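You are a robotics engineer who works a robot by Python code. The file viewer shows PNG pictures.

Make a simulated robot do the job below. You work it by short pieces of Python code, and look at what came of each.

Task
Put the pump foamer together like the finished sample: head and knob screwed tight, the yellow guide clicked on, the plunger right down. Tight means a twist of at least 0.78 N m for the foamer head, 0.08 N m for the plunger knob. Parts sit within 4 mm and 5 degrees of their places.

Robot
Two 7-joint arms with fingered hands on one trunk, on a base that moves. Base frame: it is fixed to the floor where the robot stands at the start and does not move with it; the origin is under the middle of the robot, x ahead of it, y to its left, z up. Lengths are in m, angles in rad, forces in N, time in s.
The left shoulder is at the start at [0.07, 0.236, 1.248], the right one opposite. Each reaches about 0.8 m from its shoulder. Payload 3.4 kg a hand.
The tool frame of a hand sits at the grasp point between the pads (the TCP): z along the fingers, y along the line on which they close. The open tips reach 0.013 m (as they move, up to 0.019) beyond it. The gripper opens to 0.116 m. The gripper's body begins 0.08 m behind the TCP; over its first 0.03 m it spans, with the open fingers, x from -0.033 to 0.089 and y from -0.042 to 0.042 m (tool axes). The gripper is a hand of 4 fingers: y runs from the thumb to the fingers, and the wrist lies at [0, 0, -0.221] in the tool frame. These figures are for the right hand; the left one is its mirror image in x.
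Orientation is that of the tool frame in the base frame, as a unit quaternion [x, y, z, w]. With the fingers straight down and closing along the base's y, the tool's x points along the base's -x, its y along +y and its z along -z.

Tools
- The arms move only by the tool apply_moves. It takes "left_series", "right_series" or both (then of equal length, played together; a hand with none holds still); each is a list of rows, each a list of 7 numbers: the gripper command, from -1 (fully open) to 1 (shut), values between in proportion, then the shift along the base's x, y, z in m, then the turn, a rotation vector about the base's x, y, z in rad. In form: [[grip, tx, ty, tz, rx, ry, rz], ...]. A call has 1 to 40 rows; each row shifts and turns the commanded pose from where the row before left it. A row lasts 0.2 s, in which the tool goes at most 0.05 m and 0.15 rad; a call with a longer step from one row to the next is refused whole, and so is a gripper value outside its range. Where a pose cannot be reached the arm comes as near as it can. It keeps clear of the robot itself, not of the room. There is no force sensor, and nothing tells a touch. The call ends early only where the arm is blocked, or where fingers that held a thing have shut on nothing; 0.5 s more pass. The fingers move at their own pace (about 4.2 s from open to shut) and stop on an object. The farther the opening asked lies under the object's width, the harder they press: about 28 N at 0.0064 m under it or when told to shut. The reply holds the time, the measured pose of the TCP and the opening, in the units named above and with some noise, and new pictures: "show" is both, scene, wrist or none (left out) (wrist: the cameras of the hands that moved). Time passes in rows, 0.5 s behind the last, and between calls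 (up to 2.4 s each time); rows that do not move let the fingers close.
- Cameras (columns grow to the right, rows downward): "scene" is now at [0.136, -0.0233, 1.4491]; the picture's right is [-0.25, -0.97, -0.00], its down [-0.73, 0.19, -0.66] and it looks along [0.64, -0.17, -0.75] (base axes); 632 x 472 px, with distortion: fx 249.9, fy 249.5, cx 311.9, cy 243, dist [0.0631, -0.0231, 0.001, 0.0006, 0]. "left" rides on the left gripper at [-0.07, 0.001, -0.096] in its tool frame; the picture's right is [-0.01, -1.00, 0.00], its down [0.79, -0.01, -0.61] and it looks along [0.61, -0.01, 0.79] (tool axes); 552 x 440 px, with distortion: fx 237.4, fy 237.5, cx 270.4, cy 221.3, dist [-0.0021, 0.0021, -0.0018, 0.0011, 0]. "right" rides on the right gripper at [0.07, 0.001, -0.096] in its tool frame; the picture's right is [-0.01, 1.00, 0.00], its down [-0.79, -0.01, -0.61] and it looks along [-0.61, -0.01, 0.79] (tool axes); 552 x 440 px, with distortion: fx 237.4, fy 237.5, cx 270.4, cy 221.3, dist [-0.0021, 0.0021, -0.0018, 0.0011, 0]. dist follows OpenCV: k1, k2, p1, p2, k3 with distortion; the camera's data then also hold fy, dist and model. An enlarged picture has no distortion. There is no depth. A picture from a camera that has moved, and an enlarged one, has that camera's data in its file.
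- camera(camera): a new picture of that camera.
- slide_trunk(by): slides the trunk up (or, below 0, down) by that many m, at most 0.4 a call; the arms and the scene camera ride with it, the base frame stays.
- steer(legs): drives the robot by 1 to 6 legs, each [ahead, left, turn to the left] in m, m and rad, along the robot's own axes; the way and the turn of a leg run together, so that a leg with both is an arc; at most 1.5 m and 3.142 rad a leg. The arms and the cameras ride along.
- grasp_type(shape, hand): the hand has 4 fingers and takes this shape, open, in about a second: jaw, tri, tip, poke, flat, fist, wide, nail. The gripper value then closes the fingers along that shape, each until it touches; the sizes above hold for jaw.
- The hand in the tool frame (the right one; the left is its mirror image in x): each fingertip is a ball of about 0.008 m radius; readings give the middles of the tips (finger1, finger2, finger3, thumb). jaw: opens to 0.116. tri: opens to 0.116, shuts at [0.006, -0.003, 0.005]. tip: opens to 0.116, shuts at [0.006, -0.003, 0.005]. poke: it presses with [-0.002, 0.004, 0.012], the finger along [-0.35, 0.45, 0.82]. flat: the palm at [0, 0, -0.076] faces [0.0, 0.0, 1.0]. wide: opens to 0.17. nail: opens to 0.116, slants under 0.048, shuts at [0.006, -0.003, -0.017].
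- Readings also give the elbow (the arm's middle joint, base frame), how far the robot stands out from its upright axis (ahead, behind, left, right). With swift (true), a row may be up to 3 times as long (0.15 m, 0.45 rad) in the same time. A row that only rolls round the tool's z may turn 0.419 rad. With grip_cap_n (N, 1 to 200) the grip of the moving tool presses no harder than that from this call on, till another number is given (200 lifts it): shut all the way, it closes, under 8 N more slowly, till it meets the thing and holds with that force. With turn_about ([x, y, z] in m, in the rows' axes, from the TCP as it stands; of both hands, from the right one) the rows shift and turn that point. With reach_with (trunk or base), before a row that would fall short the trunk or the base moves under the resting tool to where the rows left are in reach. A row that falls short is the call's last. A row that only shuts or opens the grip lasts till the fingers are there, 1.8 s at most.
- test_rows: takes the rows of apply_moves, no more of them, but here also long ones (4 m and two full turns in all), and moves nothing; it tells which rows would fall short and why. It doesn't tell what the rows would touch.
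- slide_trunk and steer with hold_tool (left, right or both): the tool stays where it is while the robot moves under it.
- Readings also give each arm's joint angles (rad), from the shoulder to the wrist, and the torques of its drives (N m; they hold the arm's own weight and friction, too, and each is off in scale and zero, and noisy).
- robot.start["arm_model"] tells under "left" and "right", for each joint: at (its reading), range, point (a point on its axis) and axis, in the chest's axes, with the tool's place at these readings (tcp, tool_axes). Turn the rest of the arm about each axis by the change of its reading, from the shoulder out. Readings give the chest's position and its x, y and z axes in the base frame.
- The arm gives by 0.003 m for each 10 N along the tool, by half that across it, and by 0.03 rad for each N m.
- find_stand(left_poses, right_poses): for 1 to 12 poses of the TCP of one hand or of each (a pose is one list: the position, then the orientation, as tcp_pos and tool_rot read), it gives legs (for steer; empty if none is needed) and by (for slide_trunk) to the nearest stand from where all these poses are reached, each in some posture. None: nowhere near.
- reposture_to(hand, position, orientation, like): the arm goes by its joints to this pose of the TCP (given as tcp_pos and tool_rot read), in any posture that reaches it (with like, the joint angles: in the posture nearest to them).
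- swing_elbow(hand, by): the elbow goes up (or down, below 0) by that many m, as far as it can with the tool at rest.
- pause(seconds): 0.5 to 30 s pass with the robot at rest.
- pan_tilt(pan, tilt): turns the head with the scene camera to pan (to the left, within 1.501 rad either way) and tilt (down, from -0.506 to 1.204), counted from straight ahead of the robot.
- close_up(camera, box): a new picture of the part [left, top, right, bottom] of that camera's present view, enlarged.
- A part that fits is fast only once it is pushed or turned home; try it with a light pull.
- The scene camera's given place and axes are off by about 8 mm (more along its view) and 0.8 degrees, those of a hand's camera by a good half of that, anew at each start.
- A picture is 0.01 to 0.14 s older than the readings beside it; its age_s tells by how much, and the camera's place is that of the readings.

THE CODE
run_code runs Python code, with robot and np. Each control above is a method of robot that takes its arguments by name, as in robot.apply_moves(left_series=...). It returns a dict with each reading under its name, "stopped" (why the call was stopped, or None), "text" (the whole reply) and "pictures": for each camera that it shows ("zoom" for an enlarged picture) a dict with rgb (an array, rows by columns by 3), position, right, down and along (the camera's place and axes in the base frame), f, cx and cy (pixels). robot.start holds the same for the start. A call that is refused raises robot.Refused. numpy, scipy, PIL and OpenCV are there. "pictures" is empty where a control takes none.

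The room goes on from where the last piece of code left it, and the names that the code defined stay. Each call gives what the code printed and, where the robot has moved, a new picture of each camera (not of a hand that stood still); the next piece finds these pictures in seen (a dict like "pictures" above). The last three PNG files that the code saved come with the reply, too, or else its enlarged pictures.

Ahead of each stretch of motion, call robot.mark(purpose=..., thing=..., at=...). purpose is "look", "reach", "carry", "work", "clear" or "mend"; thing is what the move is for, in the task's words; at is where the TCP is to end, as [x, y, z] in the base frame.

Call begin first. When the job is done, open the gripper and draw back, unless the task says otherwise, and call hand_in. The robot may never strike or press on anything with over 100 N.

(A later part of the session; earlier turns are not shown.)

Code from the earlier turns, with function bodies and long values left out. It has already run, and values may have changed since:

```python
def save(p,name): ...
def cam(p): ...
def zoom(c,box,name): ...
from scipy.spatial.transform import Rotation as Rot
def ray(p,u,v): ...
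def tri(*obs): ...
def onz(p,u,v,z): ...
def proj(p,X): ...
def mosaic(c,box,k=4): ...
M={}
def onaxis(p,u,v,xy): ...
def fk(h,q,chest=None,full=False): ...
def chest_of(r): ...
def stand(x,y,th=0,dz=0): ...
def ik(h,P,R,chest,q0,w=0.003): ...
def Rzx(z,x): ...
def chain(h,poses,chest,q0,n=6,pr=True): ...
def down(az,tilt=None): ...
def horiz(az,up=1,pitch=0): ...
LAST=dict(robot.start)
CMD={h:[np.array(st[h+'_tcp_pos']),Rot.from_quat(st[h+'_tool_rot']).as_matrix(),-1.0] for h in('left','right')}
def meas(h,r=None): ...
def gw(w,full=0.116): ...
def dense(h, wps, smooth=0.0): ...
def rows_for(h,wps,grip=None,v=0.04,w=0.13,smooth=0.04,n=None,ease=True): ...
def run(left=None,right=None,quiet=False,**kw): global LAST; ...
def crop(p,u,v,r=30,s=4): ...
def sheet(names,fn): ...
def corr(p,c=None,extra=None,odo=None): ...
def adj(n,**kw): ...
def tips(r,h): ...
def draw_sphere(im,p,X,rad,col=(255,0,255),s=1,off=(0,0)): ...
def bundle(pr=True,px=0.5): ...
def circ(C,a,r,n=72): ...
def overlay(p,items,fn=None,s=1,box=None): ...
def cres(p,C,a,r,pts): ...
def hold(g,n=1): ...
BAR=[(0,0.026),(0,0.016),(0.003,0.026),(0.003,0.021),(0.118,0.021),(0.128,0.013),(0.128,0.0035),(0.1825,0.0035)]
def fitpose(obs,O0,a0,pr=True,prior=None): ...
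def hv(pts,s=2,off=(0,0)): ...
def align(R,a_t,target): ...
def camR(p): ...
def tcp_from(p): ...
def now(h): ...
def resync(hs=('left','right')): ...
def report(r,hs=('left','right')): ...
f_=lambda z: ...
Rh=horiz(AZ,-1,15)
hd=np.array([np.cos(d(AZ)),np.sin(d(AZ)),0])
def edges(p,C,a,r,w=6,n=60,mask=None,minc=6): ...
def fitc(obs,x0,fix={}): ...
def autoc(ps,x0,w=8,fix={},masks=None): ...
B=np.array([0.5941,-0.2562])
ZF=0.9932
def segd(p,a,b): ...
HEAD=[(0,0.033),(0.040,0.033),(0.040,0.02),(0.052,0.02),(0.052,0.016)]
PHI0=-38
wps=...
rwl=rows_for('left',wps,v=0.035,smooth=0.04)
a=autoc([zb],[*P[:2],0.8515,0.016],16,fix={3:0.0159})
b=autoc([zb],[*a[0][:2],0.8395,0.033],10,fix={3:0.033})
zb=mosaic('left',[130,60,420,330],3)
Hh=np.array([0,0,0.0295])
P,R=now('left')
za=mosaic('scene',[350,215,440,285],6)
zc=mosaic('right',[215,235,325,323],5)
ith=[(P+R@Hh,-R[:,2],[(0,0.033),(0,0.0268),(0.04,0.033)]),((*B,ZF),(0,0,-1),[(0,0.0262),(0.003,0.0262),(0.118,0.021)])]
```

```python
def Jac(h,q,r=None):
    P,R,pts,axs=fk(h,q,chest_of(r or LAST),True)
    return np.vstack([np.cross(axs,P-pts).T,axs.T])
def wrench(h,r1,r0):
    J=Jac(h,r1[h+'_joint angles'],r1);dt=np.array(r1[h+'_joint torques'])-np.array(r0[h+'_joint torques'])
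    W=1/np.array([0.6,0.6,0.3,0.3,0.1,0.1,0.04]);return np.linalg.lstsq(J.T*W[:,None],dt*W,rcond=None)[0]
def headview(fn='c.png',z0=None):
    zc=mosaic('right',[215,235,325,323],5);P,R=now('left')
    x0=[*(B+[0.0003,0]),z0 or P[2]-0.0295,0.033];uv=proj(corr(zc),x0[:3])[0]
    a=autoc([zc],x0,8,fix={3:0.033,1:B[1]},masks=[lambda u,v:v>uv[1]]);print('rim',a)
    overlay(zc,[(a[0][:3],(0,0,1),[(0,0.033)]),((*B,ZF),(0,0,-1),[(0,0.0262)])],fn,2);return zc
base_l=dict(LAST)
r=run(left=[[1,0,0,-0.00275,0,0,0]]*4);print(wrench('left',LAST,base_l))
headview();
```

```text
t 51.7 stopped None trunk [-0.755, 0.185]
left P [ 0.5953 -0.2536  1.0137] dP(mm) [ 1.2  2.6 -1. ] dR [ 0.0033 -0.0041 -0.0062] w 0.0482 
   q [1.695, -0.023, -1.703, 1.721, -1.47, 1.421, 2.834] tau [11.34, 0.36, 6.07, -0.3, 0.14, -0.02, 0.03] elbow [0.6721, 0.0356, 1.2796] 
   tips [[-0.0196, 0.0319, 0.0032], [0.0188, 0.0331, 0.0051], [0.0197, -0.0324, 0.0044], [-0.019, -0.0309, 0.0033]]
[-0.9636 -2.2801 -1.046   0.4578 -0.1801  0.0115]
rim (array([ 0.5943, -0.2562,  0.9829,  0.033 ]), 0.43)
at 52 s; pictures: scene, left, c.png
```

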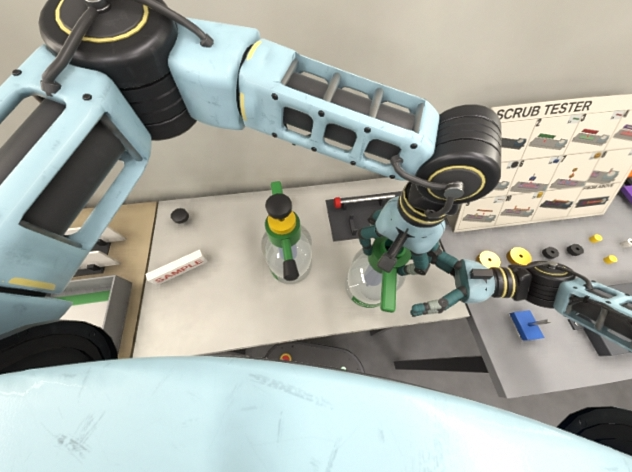

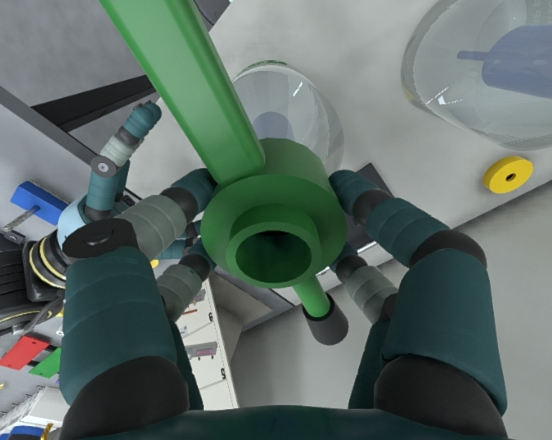

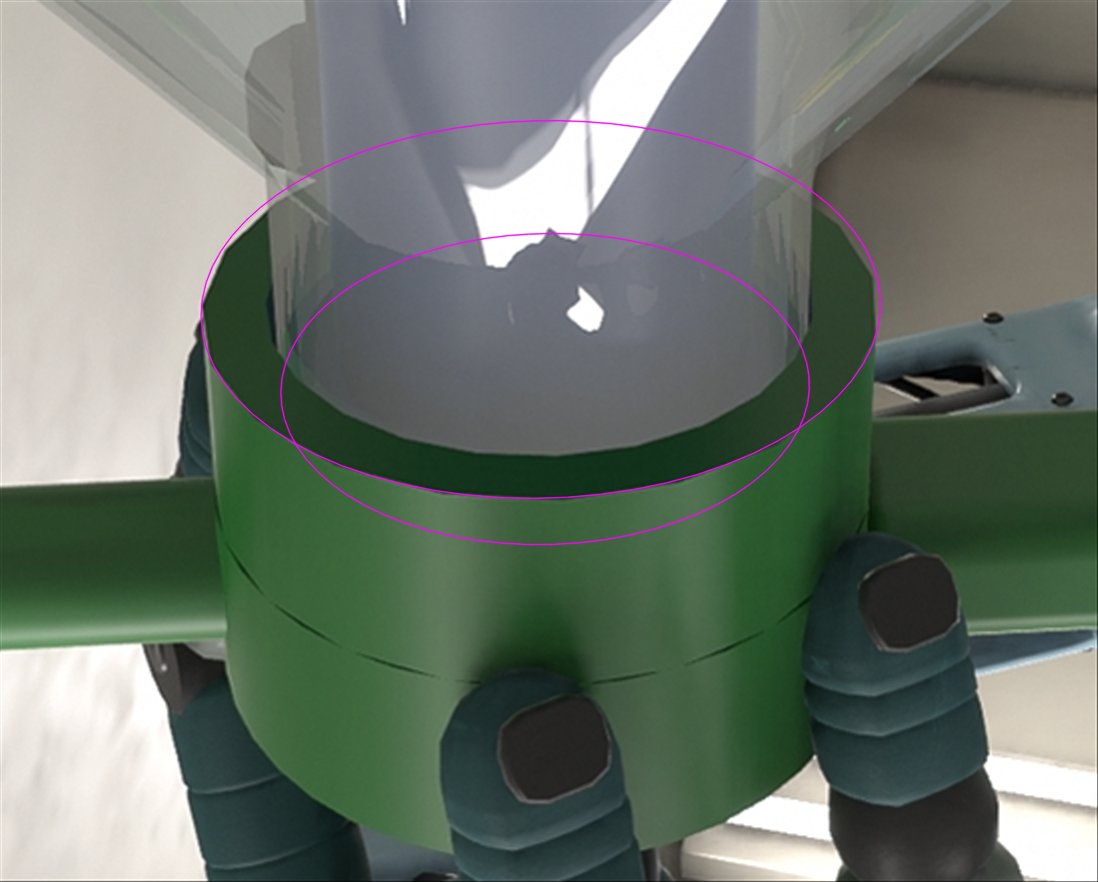

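```python
r=run(left=[[1,0,0,-0.0025,0,0,0]]*2);print(wrench('left',LAST,base_l))
headview();
robot.mark(purpose='reach',thing='bottle of the pump foamer',at=[float(B[0]),float(B[1]),0.895])
r=robot.grasp_type(shape='wide',hand='right');LAST.update(r);print(r['right_fingertips'],r['right_width'])
```

```text
t 52.8 stopped None trunk [-0.755, 0.185]
left P [ 0.5942 -0.2534  1.0094] dP(mm) [ 0.1  2.8 -0.3] dR [ 0.0018 -0.0015 -0.0044] w 0.0483 
   q [1.689, -0.024, -1.71, 1.719, -1.477, 1.414, 2.836] tau [10.81, 0.48, 5.63, -0.65, 0.08, -0.07, -0.01] elbow [0.6715, 0.0361, 1.2781] 
   tips [[-0.0196, 0.0319, 0.0032], [0.0192, 0.0322, 0.0037], [0.0197, -0.0324, 0.0044], [-0.019, -0.0309, 0.0033]]
[ 0.1466 -3.5625 -2.6839  0.6729  0.0368 -0.0274]
rim (array([ 0.5944, -0.2562,  0.9804,  0.033 ]), 0.52)
[[0.0189, 0.0938, -0.0133], [-0.0187, 0.0949, -0.0119], [-0.0189, -0.0933, -0.0127], [0.0176, -0.0949, -0.0128]] 0.1697
at 54 s; pictures: scene, right, left, c.png
```

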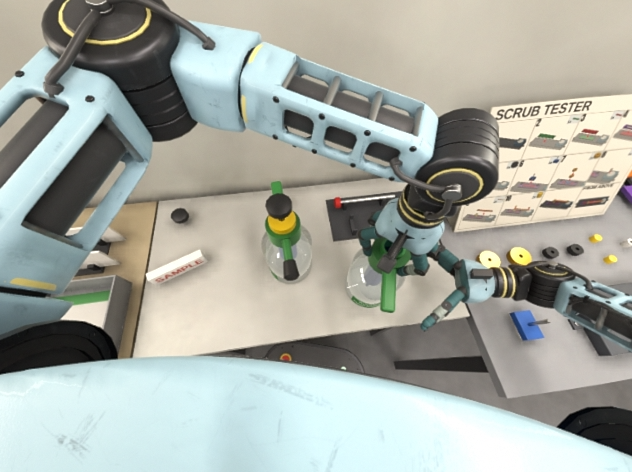

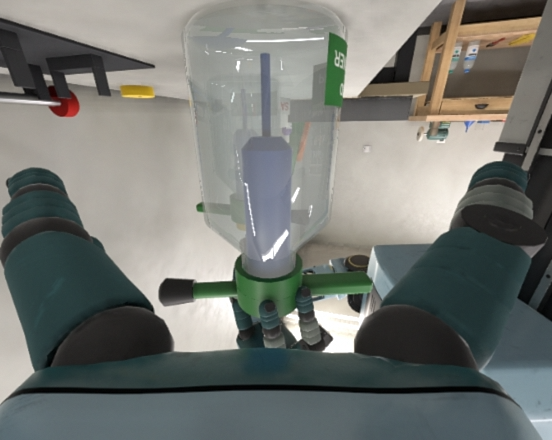

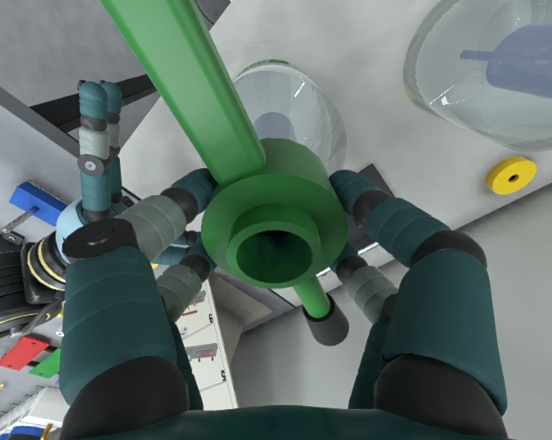

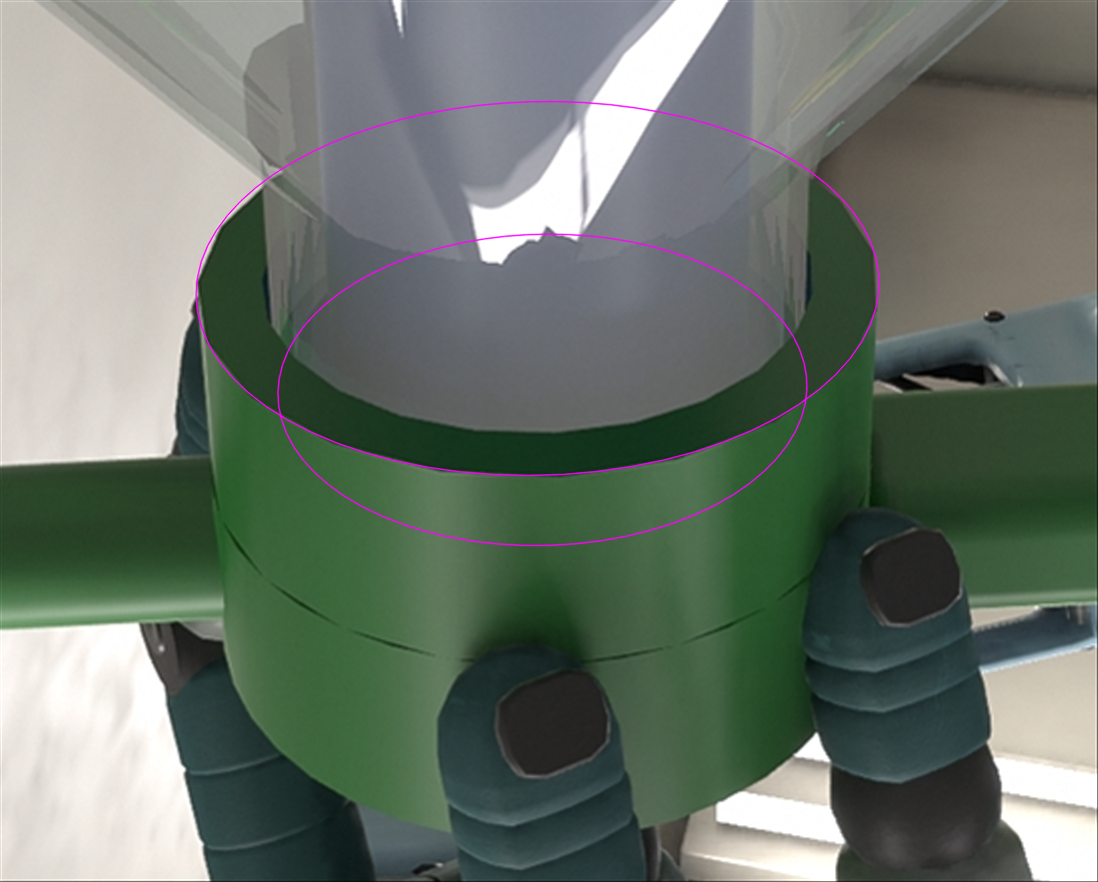

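```python
resync(['right'])
Phold=np.array([*B,0.893])+hd*0.001
rw=rows_for('right',[(Phold,Rh)],v=0.02,grip=gw(0.135,0.17))
r=run(right=rw)
zc=mosaic('right',[60,0,490,340],2)
overlay(zc,[((*B,0.8),(0,0,1),[(0.075,0.056),(0.11,0.056)]),((*B,ZF),(0,0,-1),BAR)],'a.png');
```

```text
t 56.6 stopped None trunk [-0.755, 0.185]
right P [ 0.5959 -0.256   0.8932] dP(mm) [ 1.6 -0.8  0.2] dR [ 0.0021 -0.004  -0.0005] w 0.1359 
   q [0.433, 1.131, -1.22, 1.798, -0.482, 0.808, -0.527] tau [6.82, 4.75, 2.61, 1.89, 0.63, 0.44, -0.1] elbow [0.3329, -0.5838, 1.1248] 
   tips [[0.0196, 0.075, -0.0008], [-0.0188, 0.0751, -0.0013], [-0.0188, -0.0744, -0.0006], [0.0183, -0.075, -0.0013]]
at 57 s; pictures: scene, right, a.png
```

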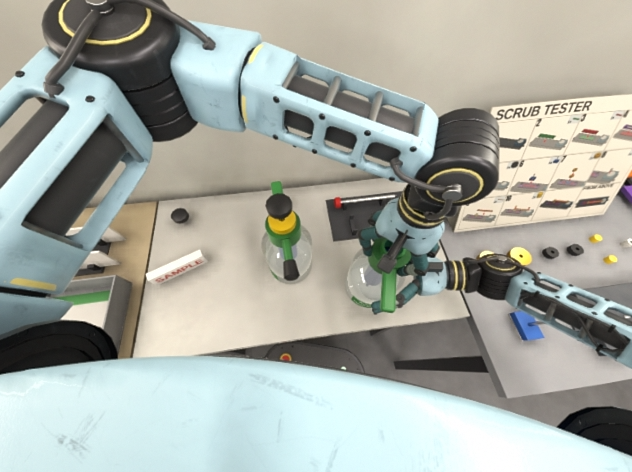

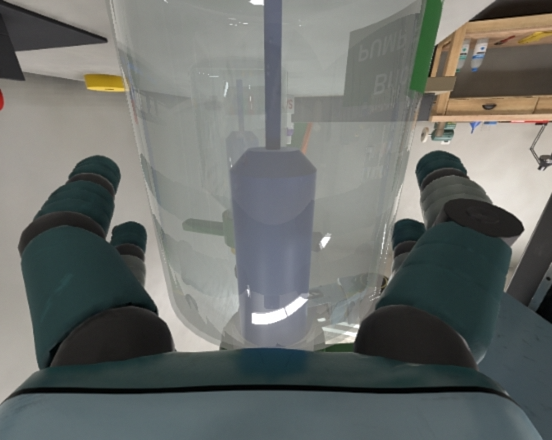

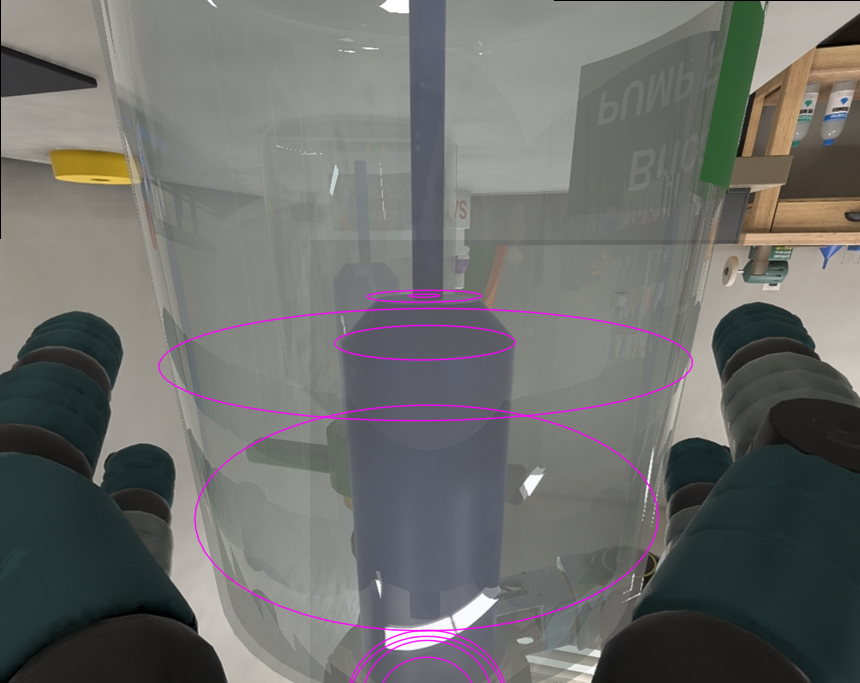

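```python
P0,R0=tcp_from(M['l0']);bx=[]
for uv in[(297,288),(302,318),(324,388)]:
    o,dv=ray(corr(M['s0']),*uv);o=R0.T@(o-P0);dv=R0.T@dv;bx.append(o-dv*o[1]/dv[1])
print(bx)
P,R=now('right')
for b in bx:
    X=P+R@(b*[-1,1,1]);print(X,np.linalg.norm(X[:2]-B))
X=P+R@[-0.04,0,-0.13];print(X,np.linalg.norm(X[:2]-B))
base_r=dict(LAST)
r=run(right=[[gw(0.12,0.17),-0.0024,0.0004,0,0,0,0]]+hold(1,2));print(wrench('right',LAST,base_r));report(LAST,['left'])
```

```text
[array([ 0.0298,  0.    , -0.1247]), array([ 0.0394,  0.    , -0.1187]), array([ 0.0481,  0.    , -0.0945])]
[ 0.576  -0.3672  0.9539] 0.11245758566780367
[ 0.5774 -0.359   0.9617] 0.10417724012607052
[ 0.5819 -0.3338  0.9638] 0.07855181549799156
[ 0.5756 -0.3696  0.9651] 0.11492032958094238
t 58.9 stopped None trunk [-0.755, 0.185]
right P [ 0.5925 -0.2574  0.8936] dP(mm) [ 0.6 -2.6  0.6] dR [ 0.0027 -0.0061 -0.0031] w 0.1051 
   q [0.422, 1.143, -1.218, 1.813, -0.476, 0.801, -0.536] tau [6.93, 4.63, 2.65, 2.21, 0.81, 0.47, -0.06] elbow [0.3339, -0.5818, 1.1288] 
   tips [[0.019, 0.0572, 0.0045], [-0.0184, 0.0593, 0.0047], [-0.0189, -0.0623, 0.0045], [0.0182, -0.0589, 0.0049]]
[-0.6233  0.3484  0.9049 -0.0143 -0.0173 -0.2309]
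t 58.9 stopped None trunk [-0.755, 0.185]
left P [ 0.5943 -0.2535  1.0094] dP(mm) [ 0.2  2.7 -0.3] dR [ 0.0018 -0.0011 -0.0029] w 0.0483 
   q [1.689, -0.024, -1.71, 1.719, -1.477, 1.414, 2.836] tau [11.12, -0.01, 5.49, -0.2, 0.07, -0.18, -0.04] elbow [0.6686, 0.0362, 1.2734] 
   tips [[-0.0196, 0.0319, 0.0032], [0.0192, 0.0322, 0.0037], [0.0197, -0.0324, 0.0044], [-0.019, -0.0309, 0.0033]]
at 59 s; pictures: scene, right
```

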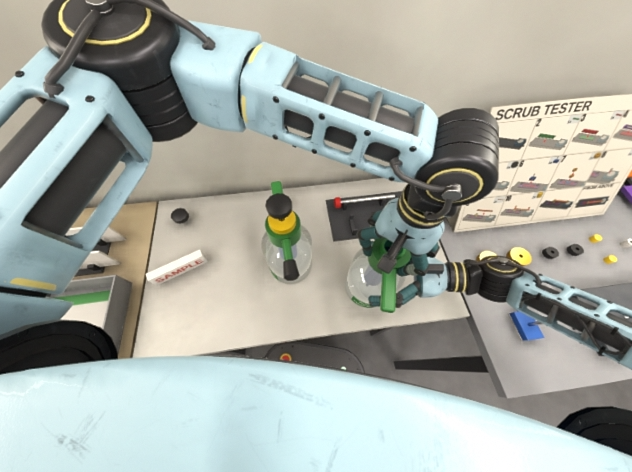

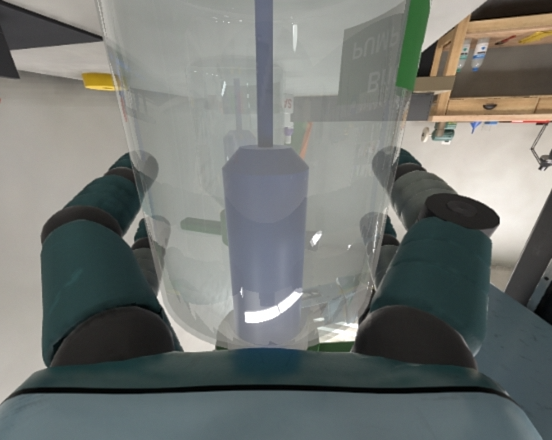

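```python
robot.mark(purpose='work',thing='foamer head',at=[float(B[0]),float(B[1]),1.003])
def twist(ang,n,dz=0,g=1): return [[float(g),0,0,dz/n,0,0,ang/n] for _ in range(n)]
r=run(left=twist(-2.7,9,-0.002));print(wrench('left',LAST,base_l),wrench('right',LAST,base_r));report(LAST,['right'])
save(mosaic('scene',[320,200,460,330],4),'a.png')
```

```text
t 61.5 stopped None trunk [-0.755, 0.185]
left P [ 0.5925 -0.2546  1.007 ] dP(mm) [-1.6  1.6 -0.7] dR [ 0.0024  0.0001 -0.0024] w 0.048 
   q [1.63, -0.019, -1.67, 1.716, -1.527, 1.464, 0.138] tau [10.45, -0.92, 5.97, 0.03, 0.14, -0.18, -0.06] elbow [0.6713, 0.0361, 1.2613] 
   tips [[-0.0196, 0.0319, 0.0032], [0.0192, 0.0322, 0.0037], [0.0197, -0.0324, 0.0044], [-0.0185, -0.0324, 0.0043]]
[-2.6819 -5.5521 -2.4348  1.0297 -0.4789 -0.0786] [-0.8379 -0.4842  1.7113  0.0456  0.0507 -0.286 ]
t 61.5 stopped None trunk [-0.755, 0.185]
right P [ 0.5925 -0.2572  0.8935] dP(mm) [ 0.7 -2.4  0.5] dR [ 0.0013 -0.0076 -0.0031] w 0.1051 
   q [0.422, 1.143, -1.218, 1.813, -0.476, 0.799, -0.536] tau [6.8, 4.84, 2.9, 2.19, 0.98, 0.54, 0.03] elbow [0.3339, -0.5818, 1.1288] 
   tips [[0.019, 0.0572, 0.0045], [-0.0184, 0.0593, 0.0047], [-0.0189, -0.0623, 0.0045], [0.0182, -0.0589, 0.0049]]
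at 62 s; pictures: scene, left, a.png
```

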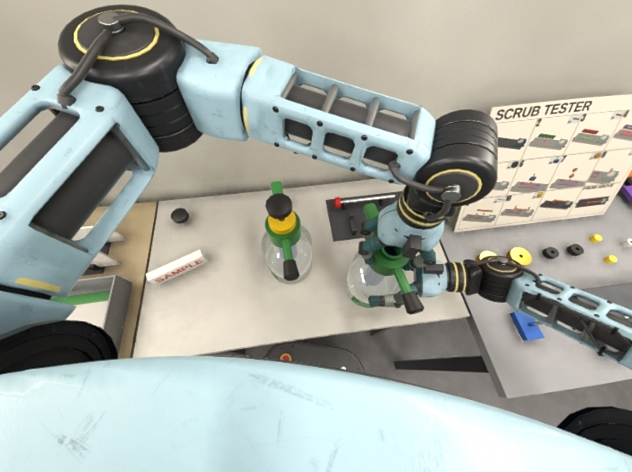

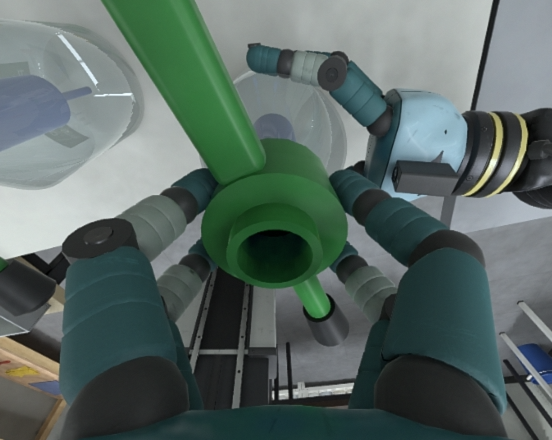

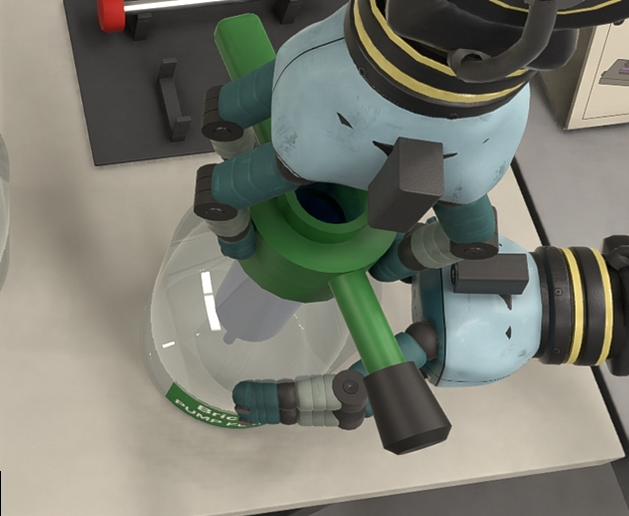

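```python
r=run(left=twist(-3.0,10,-0.0022));print(wrench('left',LAST,base_l),wrench('right',LAST,base_r));report(LAST,['right'])
za=mosaic('scene',[330,215,440,315],5);P,R=now('left')
overlay(za,[(P+R@Hh,-R[:,2],HEAD),((*B,ZF),(0,0,-1),BAR[4:5])],'a.png',1.5);
```

```text
t 64.2 stopped None trunk [-0.755, 0.185]
left P [ 0.5946 -0.2547  1.0066] dP(mm) [0.5 1.5 1.1] dR [ 0.0044 -0.0014 -0.0072] w 0.0481 
   q [1.6, -0.017, -1.653, 1.716, -1.555, 1.485, -2.864] tau [11.19, 0.1, 5.61, -0.54, -0.14, -0.07, -0.05] elbow [0.6743, 0.0382, 1.2536] 
   tips [[-0.0196, 0.0319, 0.0032], [0.0192, 0.0322, 0.0037], [0.0197, -0.0324, 0.0044], [-0.0185, -0.0324, 0.0043]]
[-0.5309 -4.2856 -2.6655  0.7574 -0.3213 -0.0689] [ 0.1181  0.6759 -0.1103  0.1038  0.152   0.3556]
t 64.2 stopped None trunk [-0.755, 0.185]
right P [ 0.5928 -0.2574  0.8935] dP(mm) [ 0.9 -2.6  0.5] dR [ 0.0012 -0.0056 -0.003 ] w 0.105 
   q [0.424, 1.143, -1.22, 1.813, -0.478, 0.799, -0.532] tau [6.82, 4.29, 2.21, 2.33, 0.6, 0.82, -0.03] elbow [0.3339, -0.5818, 1.1288] 
   tips [[0.019, 0.0572, 0.0045], [-0.0184, 0.0593, 0.0047], [-0.0194, -0.0645, 0.0041], [0.0184, -0.0596, 0.0052]]
at 64 s; pictures: scene, left, a.png
```

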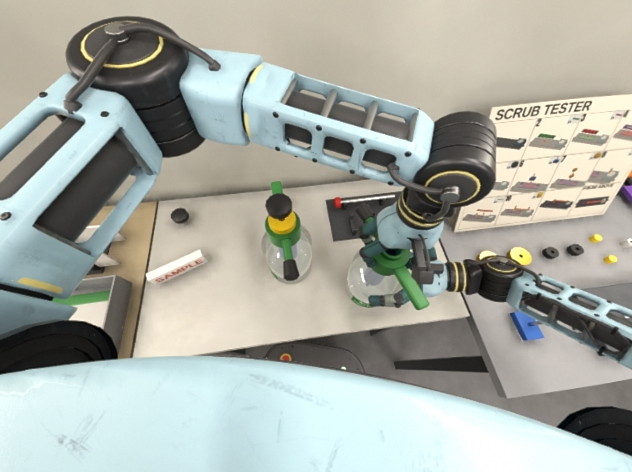

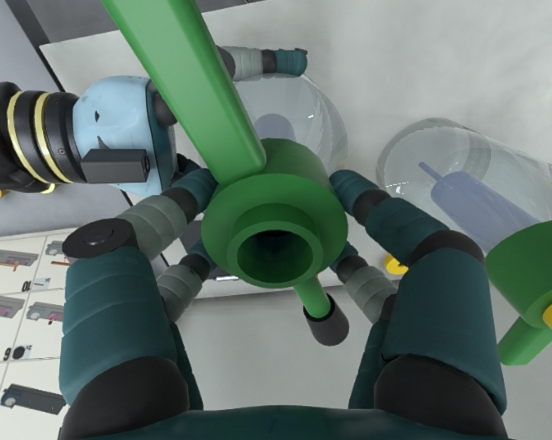

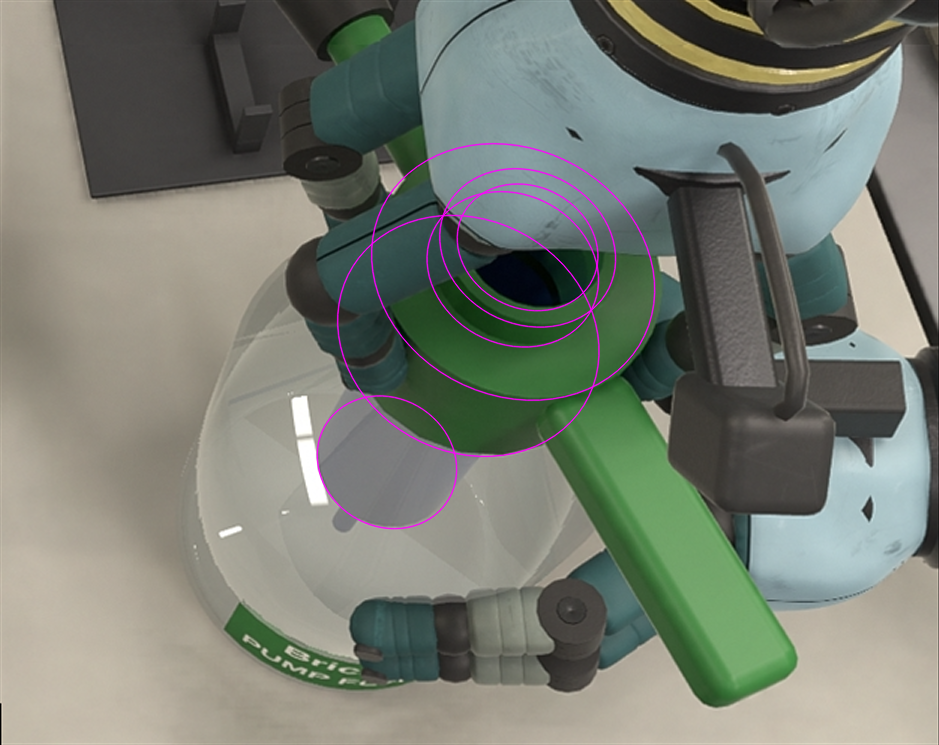

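```python
def regrip_rows(ang,lift=0.036,op=0.078):
    g=gw(op);n=int(np.ceil(abs(ang)/0.41))
    return hold(g)+[[g,0,0,lift*f,0,0,0] for f in(0.4,0.6)]+hold(g)+twist(ang,n,0,g)+hold(g)+[[g,0,0,-lift*f,0,0,0] for f in(0.4,0.4,0.2)]
r=run(left=regrip_rows(4.05))
zb=mosaic('left',[130,100,420,330],3);P,R=now('left')
a=autoc([zb],[*P[:2],P[2]+0.023,0.016],16,fix={3:0.0159});print(a,P)
overlay(zb,[((*a[0][:2],a[0][2]-0.052),(0,0,1),HEAD)],'a.png');
```

```text
t 69.2 stopped None trunk [-0.755, 0.185]
left P [ 0.5931 -0.2556  1.0052] dP(mm) [-1.   0.6 -0.3] dR [-0.0024  0.0021 -0.0071] w 0.0783 
   q [1.742, -0.033, -1.763, 1.721, -1.429, 1.347, 1.178] tau [11.19, 0.27, 5.52, -0.43, -0.01, -0.08, 0.01] elbow [0.6689, 0.0333, 1.2877] 
   tips [[-0.0196, 0.047, 0.0051], [0.0194, 0.0471, 0.005], [0.0192, -0.0469, 0.0052], [-0.0191, -0.047, 0.0044]]
(array([ 0.594 , -0.255 ,  1.03  ,  0.0159]), 0.19) [ 0.5931 -0.2556  1.0052]
at 69 s; pictures: scene, left, a.png
```

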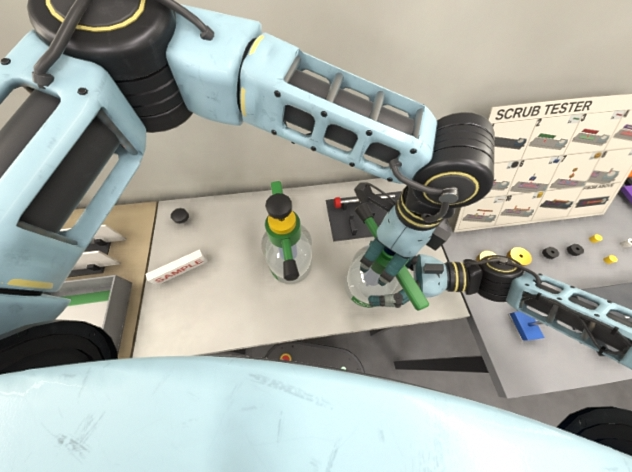

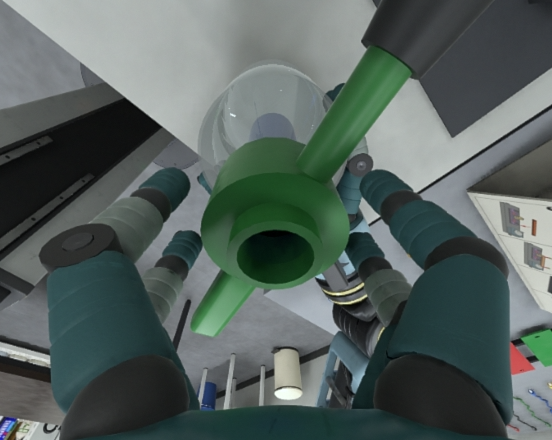

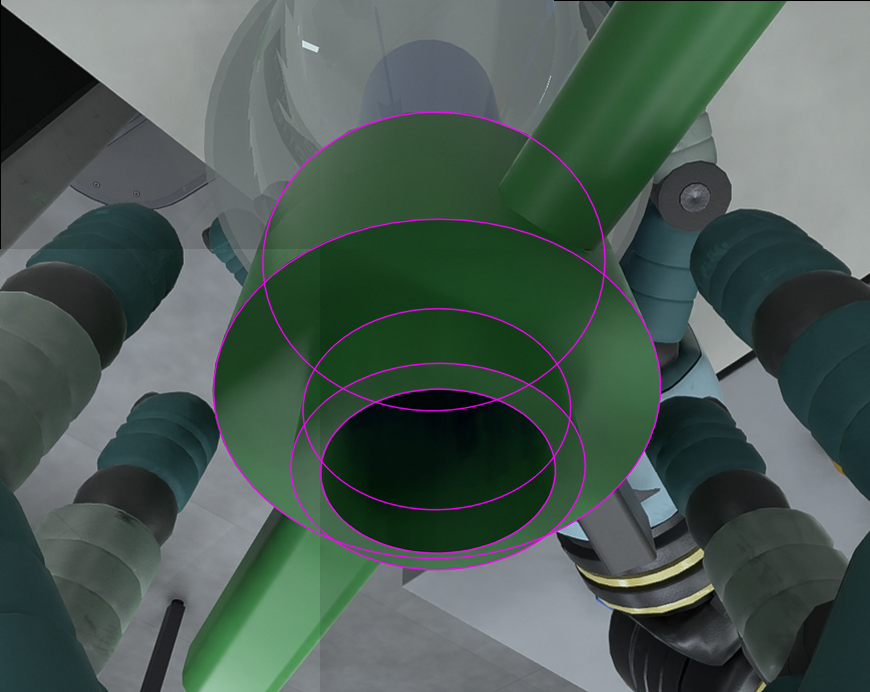

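```python
def t7(): return LAST['left_joint torques'][6]
def brief():
    P,R=now('left');print('j7',LAST['left_joint angles'][6],'tau7',t7(),'z',P[2].round(4),'dyaw',Rot.from_matrix(R@CMD['left'][1].T).as_rotvec()[2].round(4),'w',LAST['left_width'],'L',wrench('left',LAST,base_l).round(2),'R',wrench('right',LAST,base_r).round(2))
r=run(left=hold(1)+twist(-1.8,6,-0.0013),quiet=True);brief()
while abs(t7())<0.22 and LAST['left_joint angles'][6]>-2.8 and not r['stopped']:
    a=min(0.76,LAST['left_joint angles'][6]+2.9)
    r=run(left=twist(-a,3,-a*0.00064),quiet=True);brief()
```

```text
j7 -0.618 tau7 -0.02 z 1.0035 dyaw -0.0018 w 0.0487 L [ 0.46 -4.46 -0.08  0.46 -0.16 -0.04] R [-0.51  0.39 -1.95  0.36 -0.05  0.43]
j7 -1.375 tau7 -0.03 z 1.0031 dyaw -0.0088 w 0.0487 L [-0.84 -0.1   0.64 -0.28 -0.19 -0.05] R [-2.68 -0.08  1.8  -0.46  0.03 -0.38]
j7 -2.129 tau7 -0.1 z 1.0028 dyaw -0.0027 w 0.0488 L [-1.99 -6.05  0.31  1.21 -0.25 -0.11] R [ 0.72  0.82 -0.75  0.14  0.08  0.06]
j7 -2.887 tau7 -0.02 z 1.0018 dyaw -0.0031 w 0.0488 L [-3.38 -3.78 -0.39  0.82 -0.34 -0.04] R [ 1.63  0.42 -0.2  -0.    0.24  0.03]
at 76 s; pictures: scene, left
```

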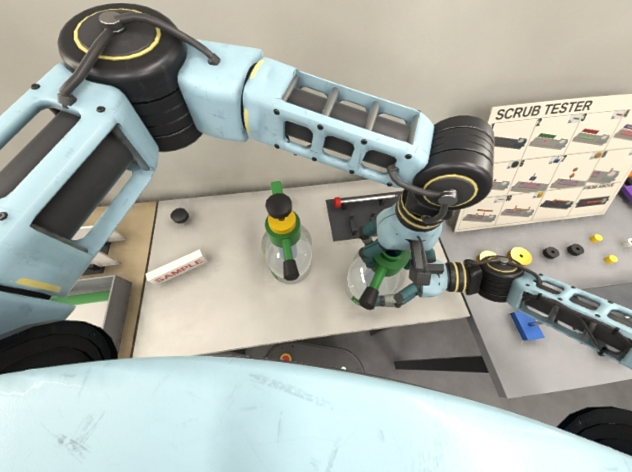

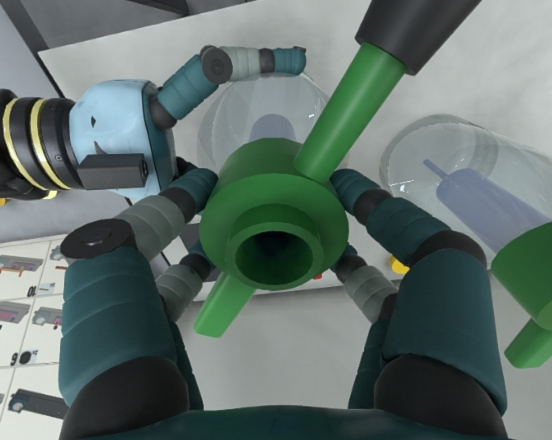

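```python
r=run(left=regrip_rows(3.1)+hold(1)+twist(-0.8,3,-0.0005),quiet=True);brief()
while abs(t7())<0.2 and LAST['left_joint angles'][6]>-2.8 and not r['stopped']:
    a=min(0.4,LAST['left_joint angles'][6]+2.9)
    r=run(left=twist(-a,2,-a*0.00064),quiet=True);brief()
report(LAST)
save(mosaic('scene',[330,215,440,315],5),'a.png')
```

```text
j7 -0.607 tau7 -0.08 z 1.002 dyaw -0.0074 w 0.0484 L [ 1.54 -2.55 -0.01  0.11  0.27 -0.1 ] R [-0.61  0.14 -0.34  0.06  0.12  0.38]
j7 -0.997 tau7 -0.02 z 1.001 dyaw 0.0012 w 0.0484 L [ 0.57 -4.12 -1.01  0.59  0.17 -0.04] R [-2.36 -0.65  1.2  -0.18 -0.01 -0.24]
j7 -1.393 tau7 -0.07 z 1.0008 dyaw -0.0018 w 0.0484 L [ 0.31 -1.59 -2.53 -0.01  0.06 -0.09] R [-2.1  -0.43  1.53 -0.03 -0.   -0.27]
j7 -1.796 tau7 -0.08 z 1.001 dyaw -0.0043 w 0.0484 L [ 0.02 -1.39  0.01  0.08  0.18 -0.1 ] R [ 0.57  0.59 -1.12  0.23  0.06  0.24]
j7 -2.189 tau7 -0.07 z 1.0001 dyaw -0.0 w 0.0484 L [-1.12 -6.05 -0.19  1.11 -0.11 -0.08] R [-0.53  0.64 -0.15 -0.06  0.04 -0.05]
j7 -2.592 tau7 -0.07 z 1.0011 dyaw -0.0047 w 0.0484 L [-1.92  0.04  0.22 -0.03 -0.21 -0.09] R [-2.21  0.05  2.09 -0.58  0.08 -0.53]
j7 -2.892 tau7 -0.37 z 1.0003 dyaw 0.0037 w 0.0484 L [-1.84 -4.79 -0.6   0.91 -0.18 -0.38] R [-2.89 -0.43  1.8  -0.45 -0.08 -0.39]
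t 89.5 stopped None trunk [-0.755, 0.185]
left P [ 0.5952 -0.2545  1.0003] dP(mm) [ 1.1  1.7 -0.5] dR [ 0.0037 -0.0041  0.0037] w 0.0484 
   q [1.669, -0.03, -1.721, 1.712, -1.501, 1.412, -2.892] tau [11.34, -0.79, 6.54, 0.13, 0.22, -0.19, -0.37] elbow [0.67, 0.033, 1.2707] 
   tips [[-0.019, 0.0324, 0.004], [0.0194, 0.0309, 0.0042], [0.0183, -0.0304, 0.0043], [-0.0197, -0.0312, 0.004]]
right P [ 0.5932 -0.2583  0.8934] dP(mm) [ 1.3 -3.5  0.4] dR [ 0.0001 -0.0067 -0.0106] w 0.1048 
   q [0.419, 1.148, -1.216, 1.822, -0.473, 0.789, -0.536] tau [6.01, 5.28, 2.45, 2.18, 0.46, 0.56, -0.15] elbow [0.332, -0.5822, 1.1271] 
   tips [[0.019, 0.0572, 0.0045], [-0.0184, 0.0593, 0.0047], [-0.0181, -0.0641, 0.004], [0.0184, -0.0601, 0.0059]]
at 90 s; pictures: scene, a.png
```

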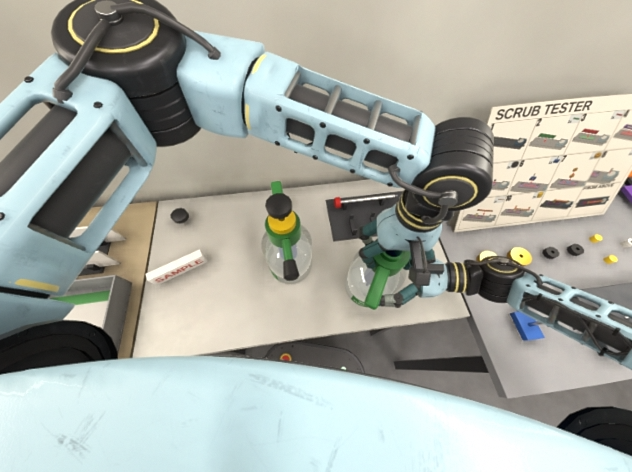

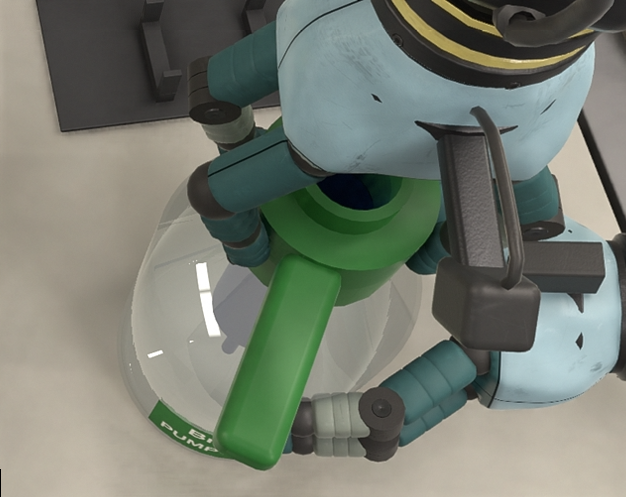

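```python
r=run(left=regrip_rows(2.25)+hold(1)+twist(-0.3,2,0),quiet=True);brief()
k=0
while abs(t7())<0.95 and k<5 and not r['stopped']:
    r=run(left=twist(-0.12,1,0),quiet=True);brief();k+=1
report(LAST)
save(mosaic('scene',[330,215,440,315],5),'a.png')
```

```text
j7 -0.925 tau7 -1.34 z 0.9998 dyaw 0.0341 w 0.049 L [-0.56  0.31  0.22 -0.51  0.26 -1.36] R [-2.57 -1.38  1.27 -0.38 -0.07  0.87]
t 96.0 stopped None trunk [-0.755, 0.185]
left P [ 0.5934 -0.2539  0.9998] dP(mm) [-0.7  2.3 -1. ] dR [ 0.0031 -0.0022  0.0341] w 0.049 
   q [1.773, -0.047, -1.801, 1.716, -1.4, 1.309, -0.925] tau [11.28, -0.21, 7.14, 1.02, -0.03, -0.51, -1.34] elbow [0.6672, 0.0322, 1.2975] 
   tips [[-0.0193, 0.0341, 0.0055], [0.0191, 0.0316, 0.0043], [0.0186, -0.0312, 0.0049], [-0.0195, -0.0324, 0.0038]]
right P [ 0.5947 -0.2576  0.8938] dP(mm) [ 2.8 -2.8  0.8] dR [-0.0036 -0.0039 -0.0395] w 0.1045 
   q [0.401, 1.161, -1.211, 1.841, -0.457, 0.756, -0.546] tau [5.85, 5.16, 2.12, 2.53, -0.22, 1.45, -0.47] elbow [0.3275, -0.5802, 1.128] 
   tips [[0.019, 0.0572, 0.0045], [-0.0184, 0.0593, 0.0047], [-0.0181, -0.0641, 0.004], [0.0195, -0.0603, 0.0048]]
at 96 s; pictures: scene, left, a.png
```

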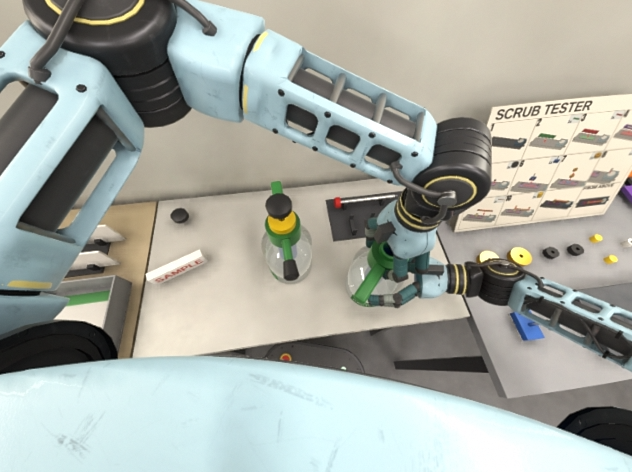

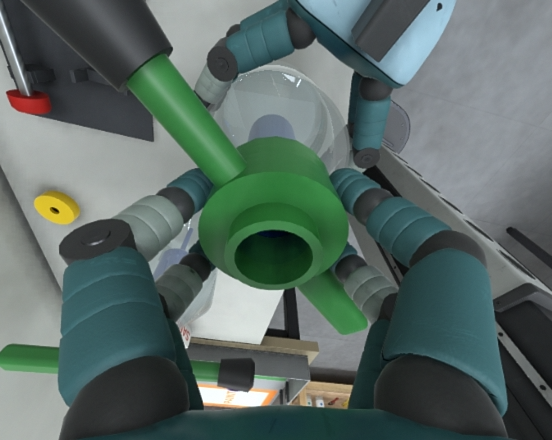

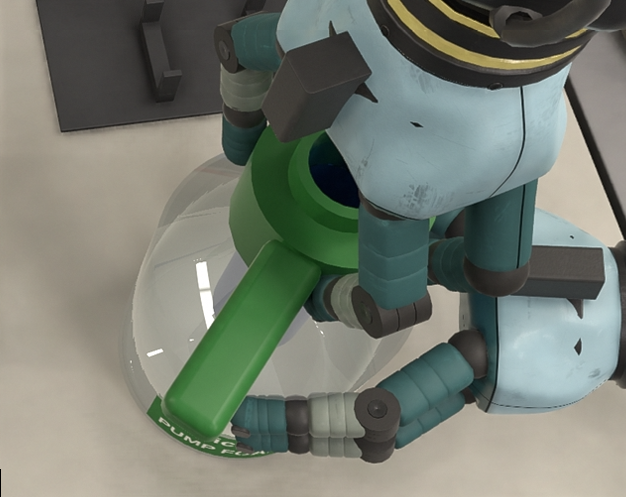

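```python
robot.mark(purpose='clear',thing='foamer head',at=[float(B[0]),float(B[1]),1.06])
g=gw(0.07)
L=[[gw(0.055),0,0,0,0,0,0.06]]+hold(gw(0.078))+[[gw(0.078),0,0,z,0,0,0] for z in(0.008,0.014,0.016,0.014,0.008)]
gr=gw(0.14,0.17)
Rr=hold(1)+hold(gr)+[[gr,*map(float,-hd*s),0,0,0] for s in(0.012,0.022,0.024,0.02,0.012)]
r=run(L,Rr)
zb=mosaic('left',[170,60,380,250],4);zc=mosaic('right',[215,225,325,313],5);za=mosaic('scene',[330,215,440,315],5)
a=autoc([zb],[*B,1.026,0.016],16,fix={3:0.0159});print(a)
ith=[((*B,0.973),(0,0,1),HEAD)]
overlay(zb,ith,'a.png');overlay(zc,[((*B,0.973),(0,0,1),HEAD[:1]),((*B,ZF),(0,0,-1),BAR[4:])],'b.png',1.5);overlay(za,ith,'c.png')
print('sample handle tip',tri((corr(M['s2']),730,284),(corr(M['r2']),551,1386),(corr(M['r4']),594,624)))
```

```text
t 98.7 stopped None trunk [-0.755, 0.185]
left P [ 0.5927 -0.2547  1.0598] dP(mm) [-1.4  1.5 -0.9] dR [ 0.0025 -0.001  -0.0075] w 0.0792 
   q [1.857, -0.019, -1.684, 1.709, -1.3, 1.421, -0.932] tau [11.08, 1.03, 5.8, -1.27, 0.08, -0.01, 0.01] elbow [0.6623, 0.0397, 1.3204] 
   tips [[-0.0189, 0.0465, 0.0053], [0.0189, 0.0469, 0.0051], [0.0184, -0.0466, 0.0044], [-0.0191, -0.0467, 0.0053]]
right P [ 0.579  -0.3451  0.8949] dP(mm) [ 2.8 -1.6  1.9] dR [ 0.003  -0.0034 -0.0013] w 0.1396 
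   q [0.377, 1.269, -1.155, 1.672, -0.372, 1.049, -0.649] tau [5.92, 7.57, 2.69, 0.89, 0.78, 0.6, -0.13] elbow [0.3143, -0.5952, 1.1513] 
   tips [[0.0188, 0.0775, -0.0033], [-0.0192, 0.0782, -0.0033], [-0.0194, -0.0783, -0.003], [0.019, -0.0787, -0.0029]]
(array([ 0.5921, -0.2552,  1.0239,  0.0159]), 0.2)
sample handle tip (array([ 0.77  , -0.0552,  1.004 ]), [0.0016, 0.0017, 0.0021])
at 99 s; pictures: scene, right, left, a.png, b.png, c.png
```

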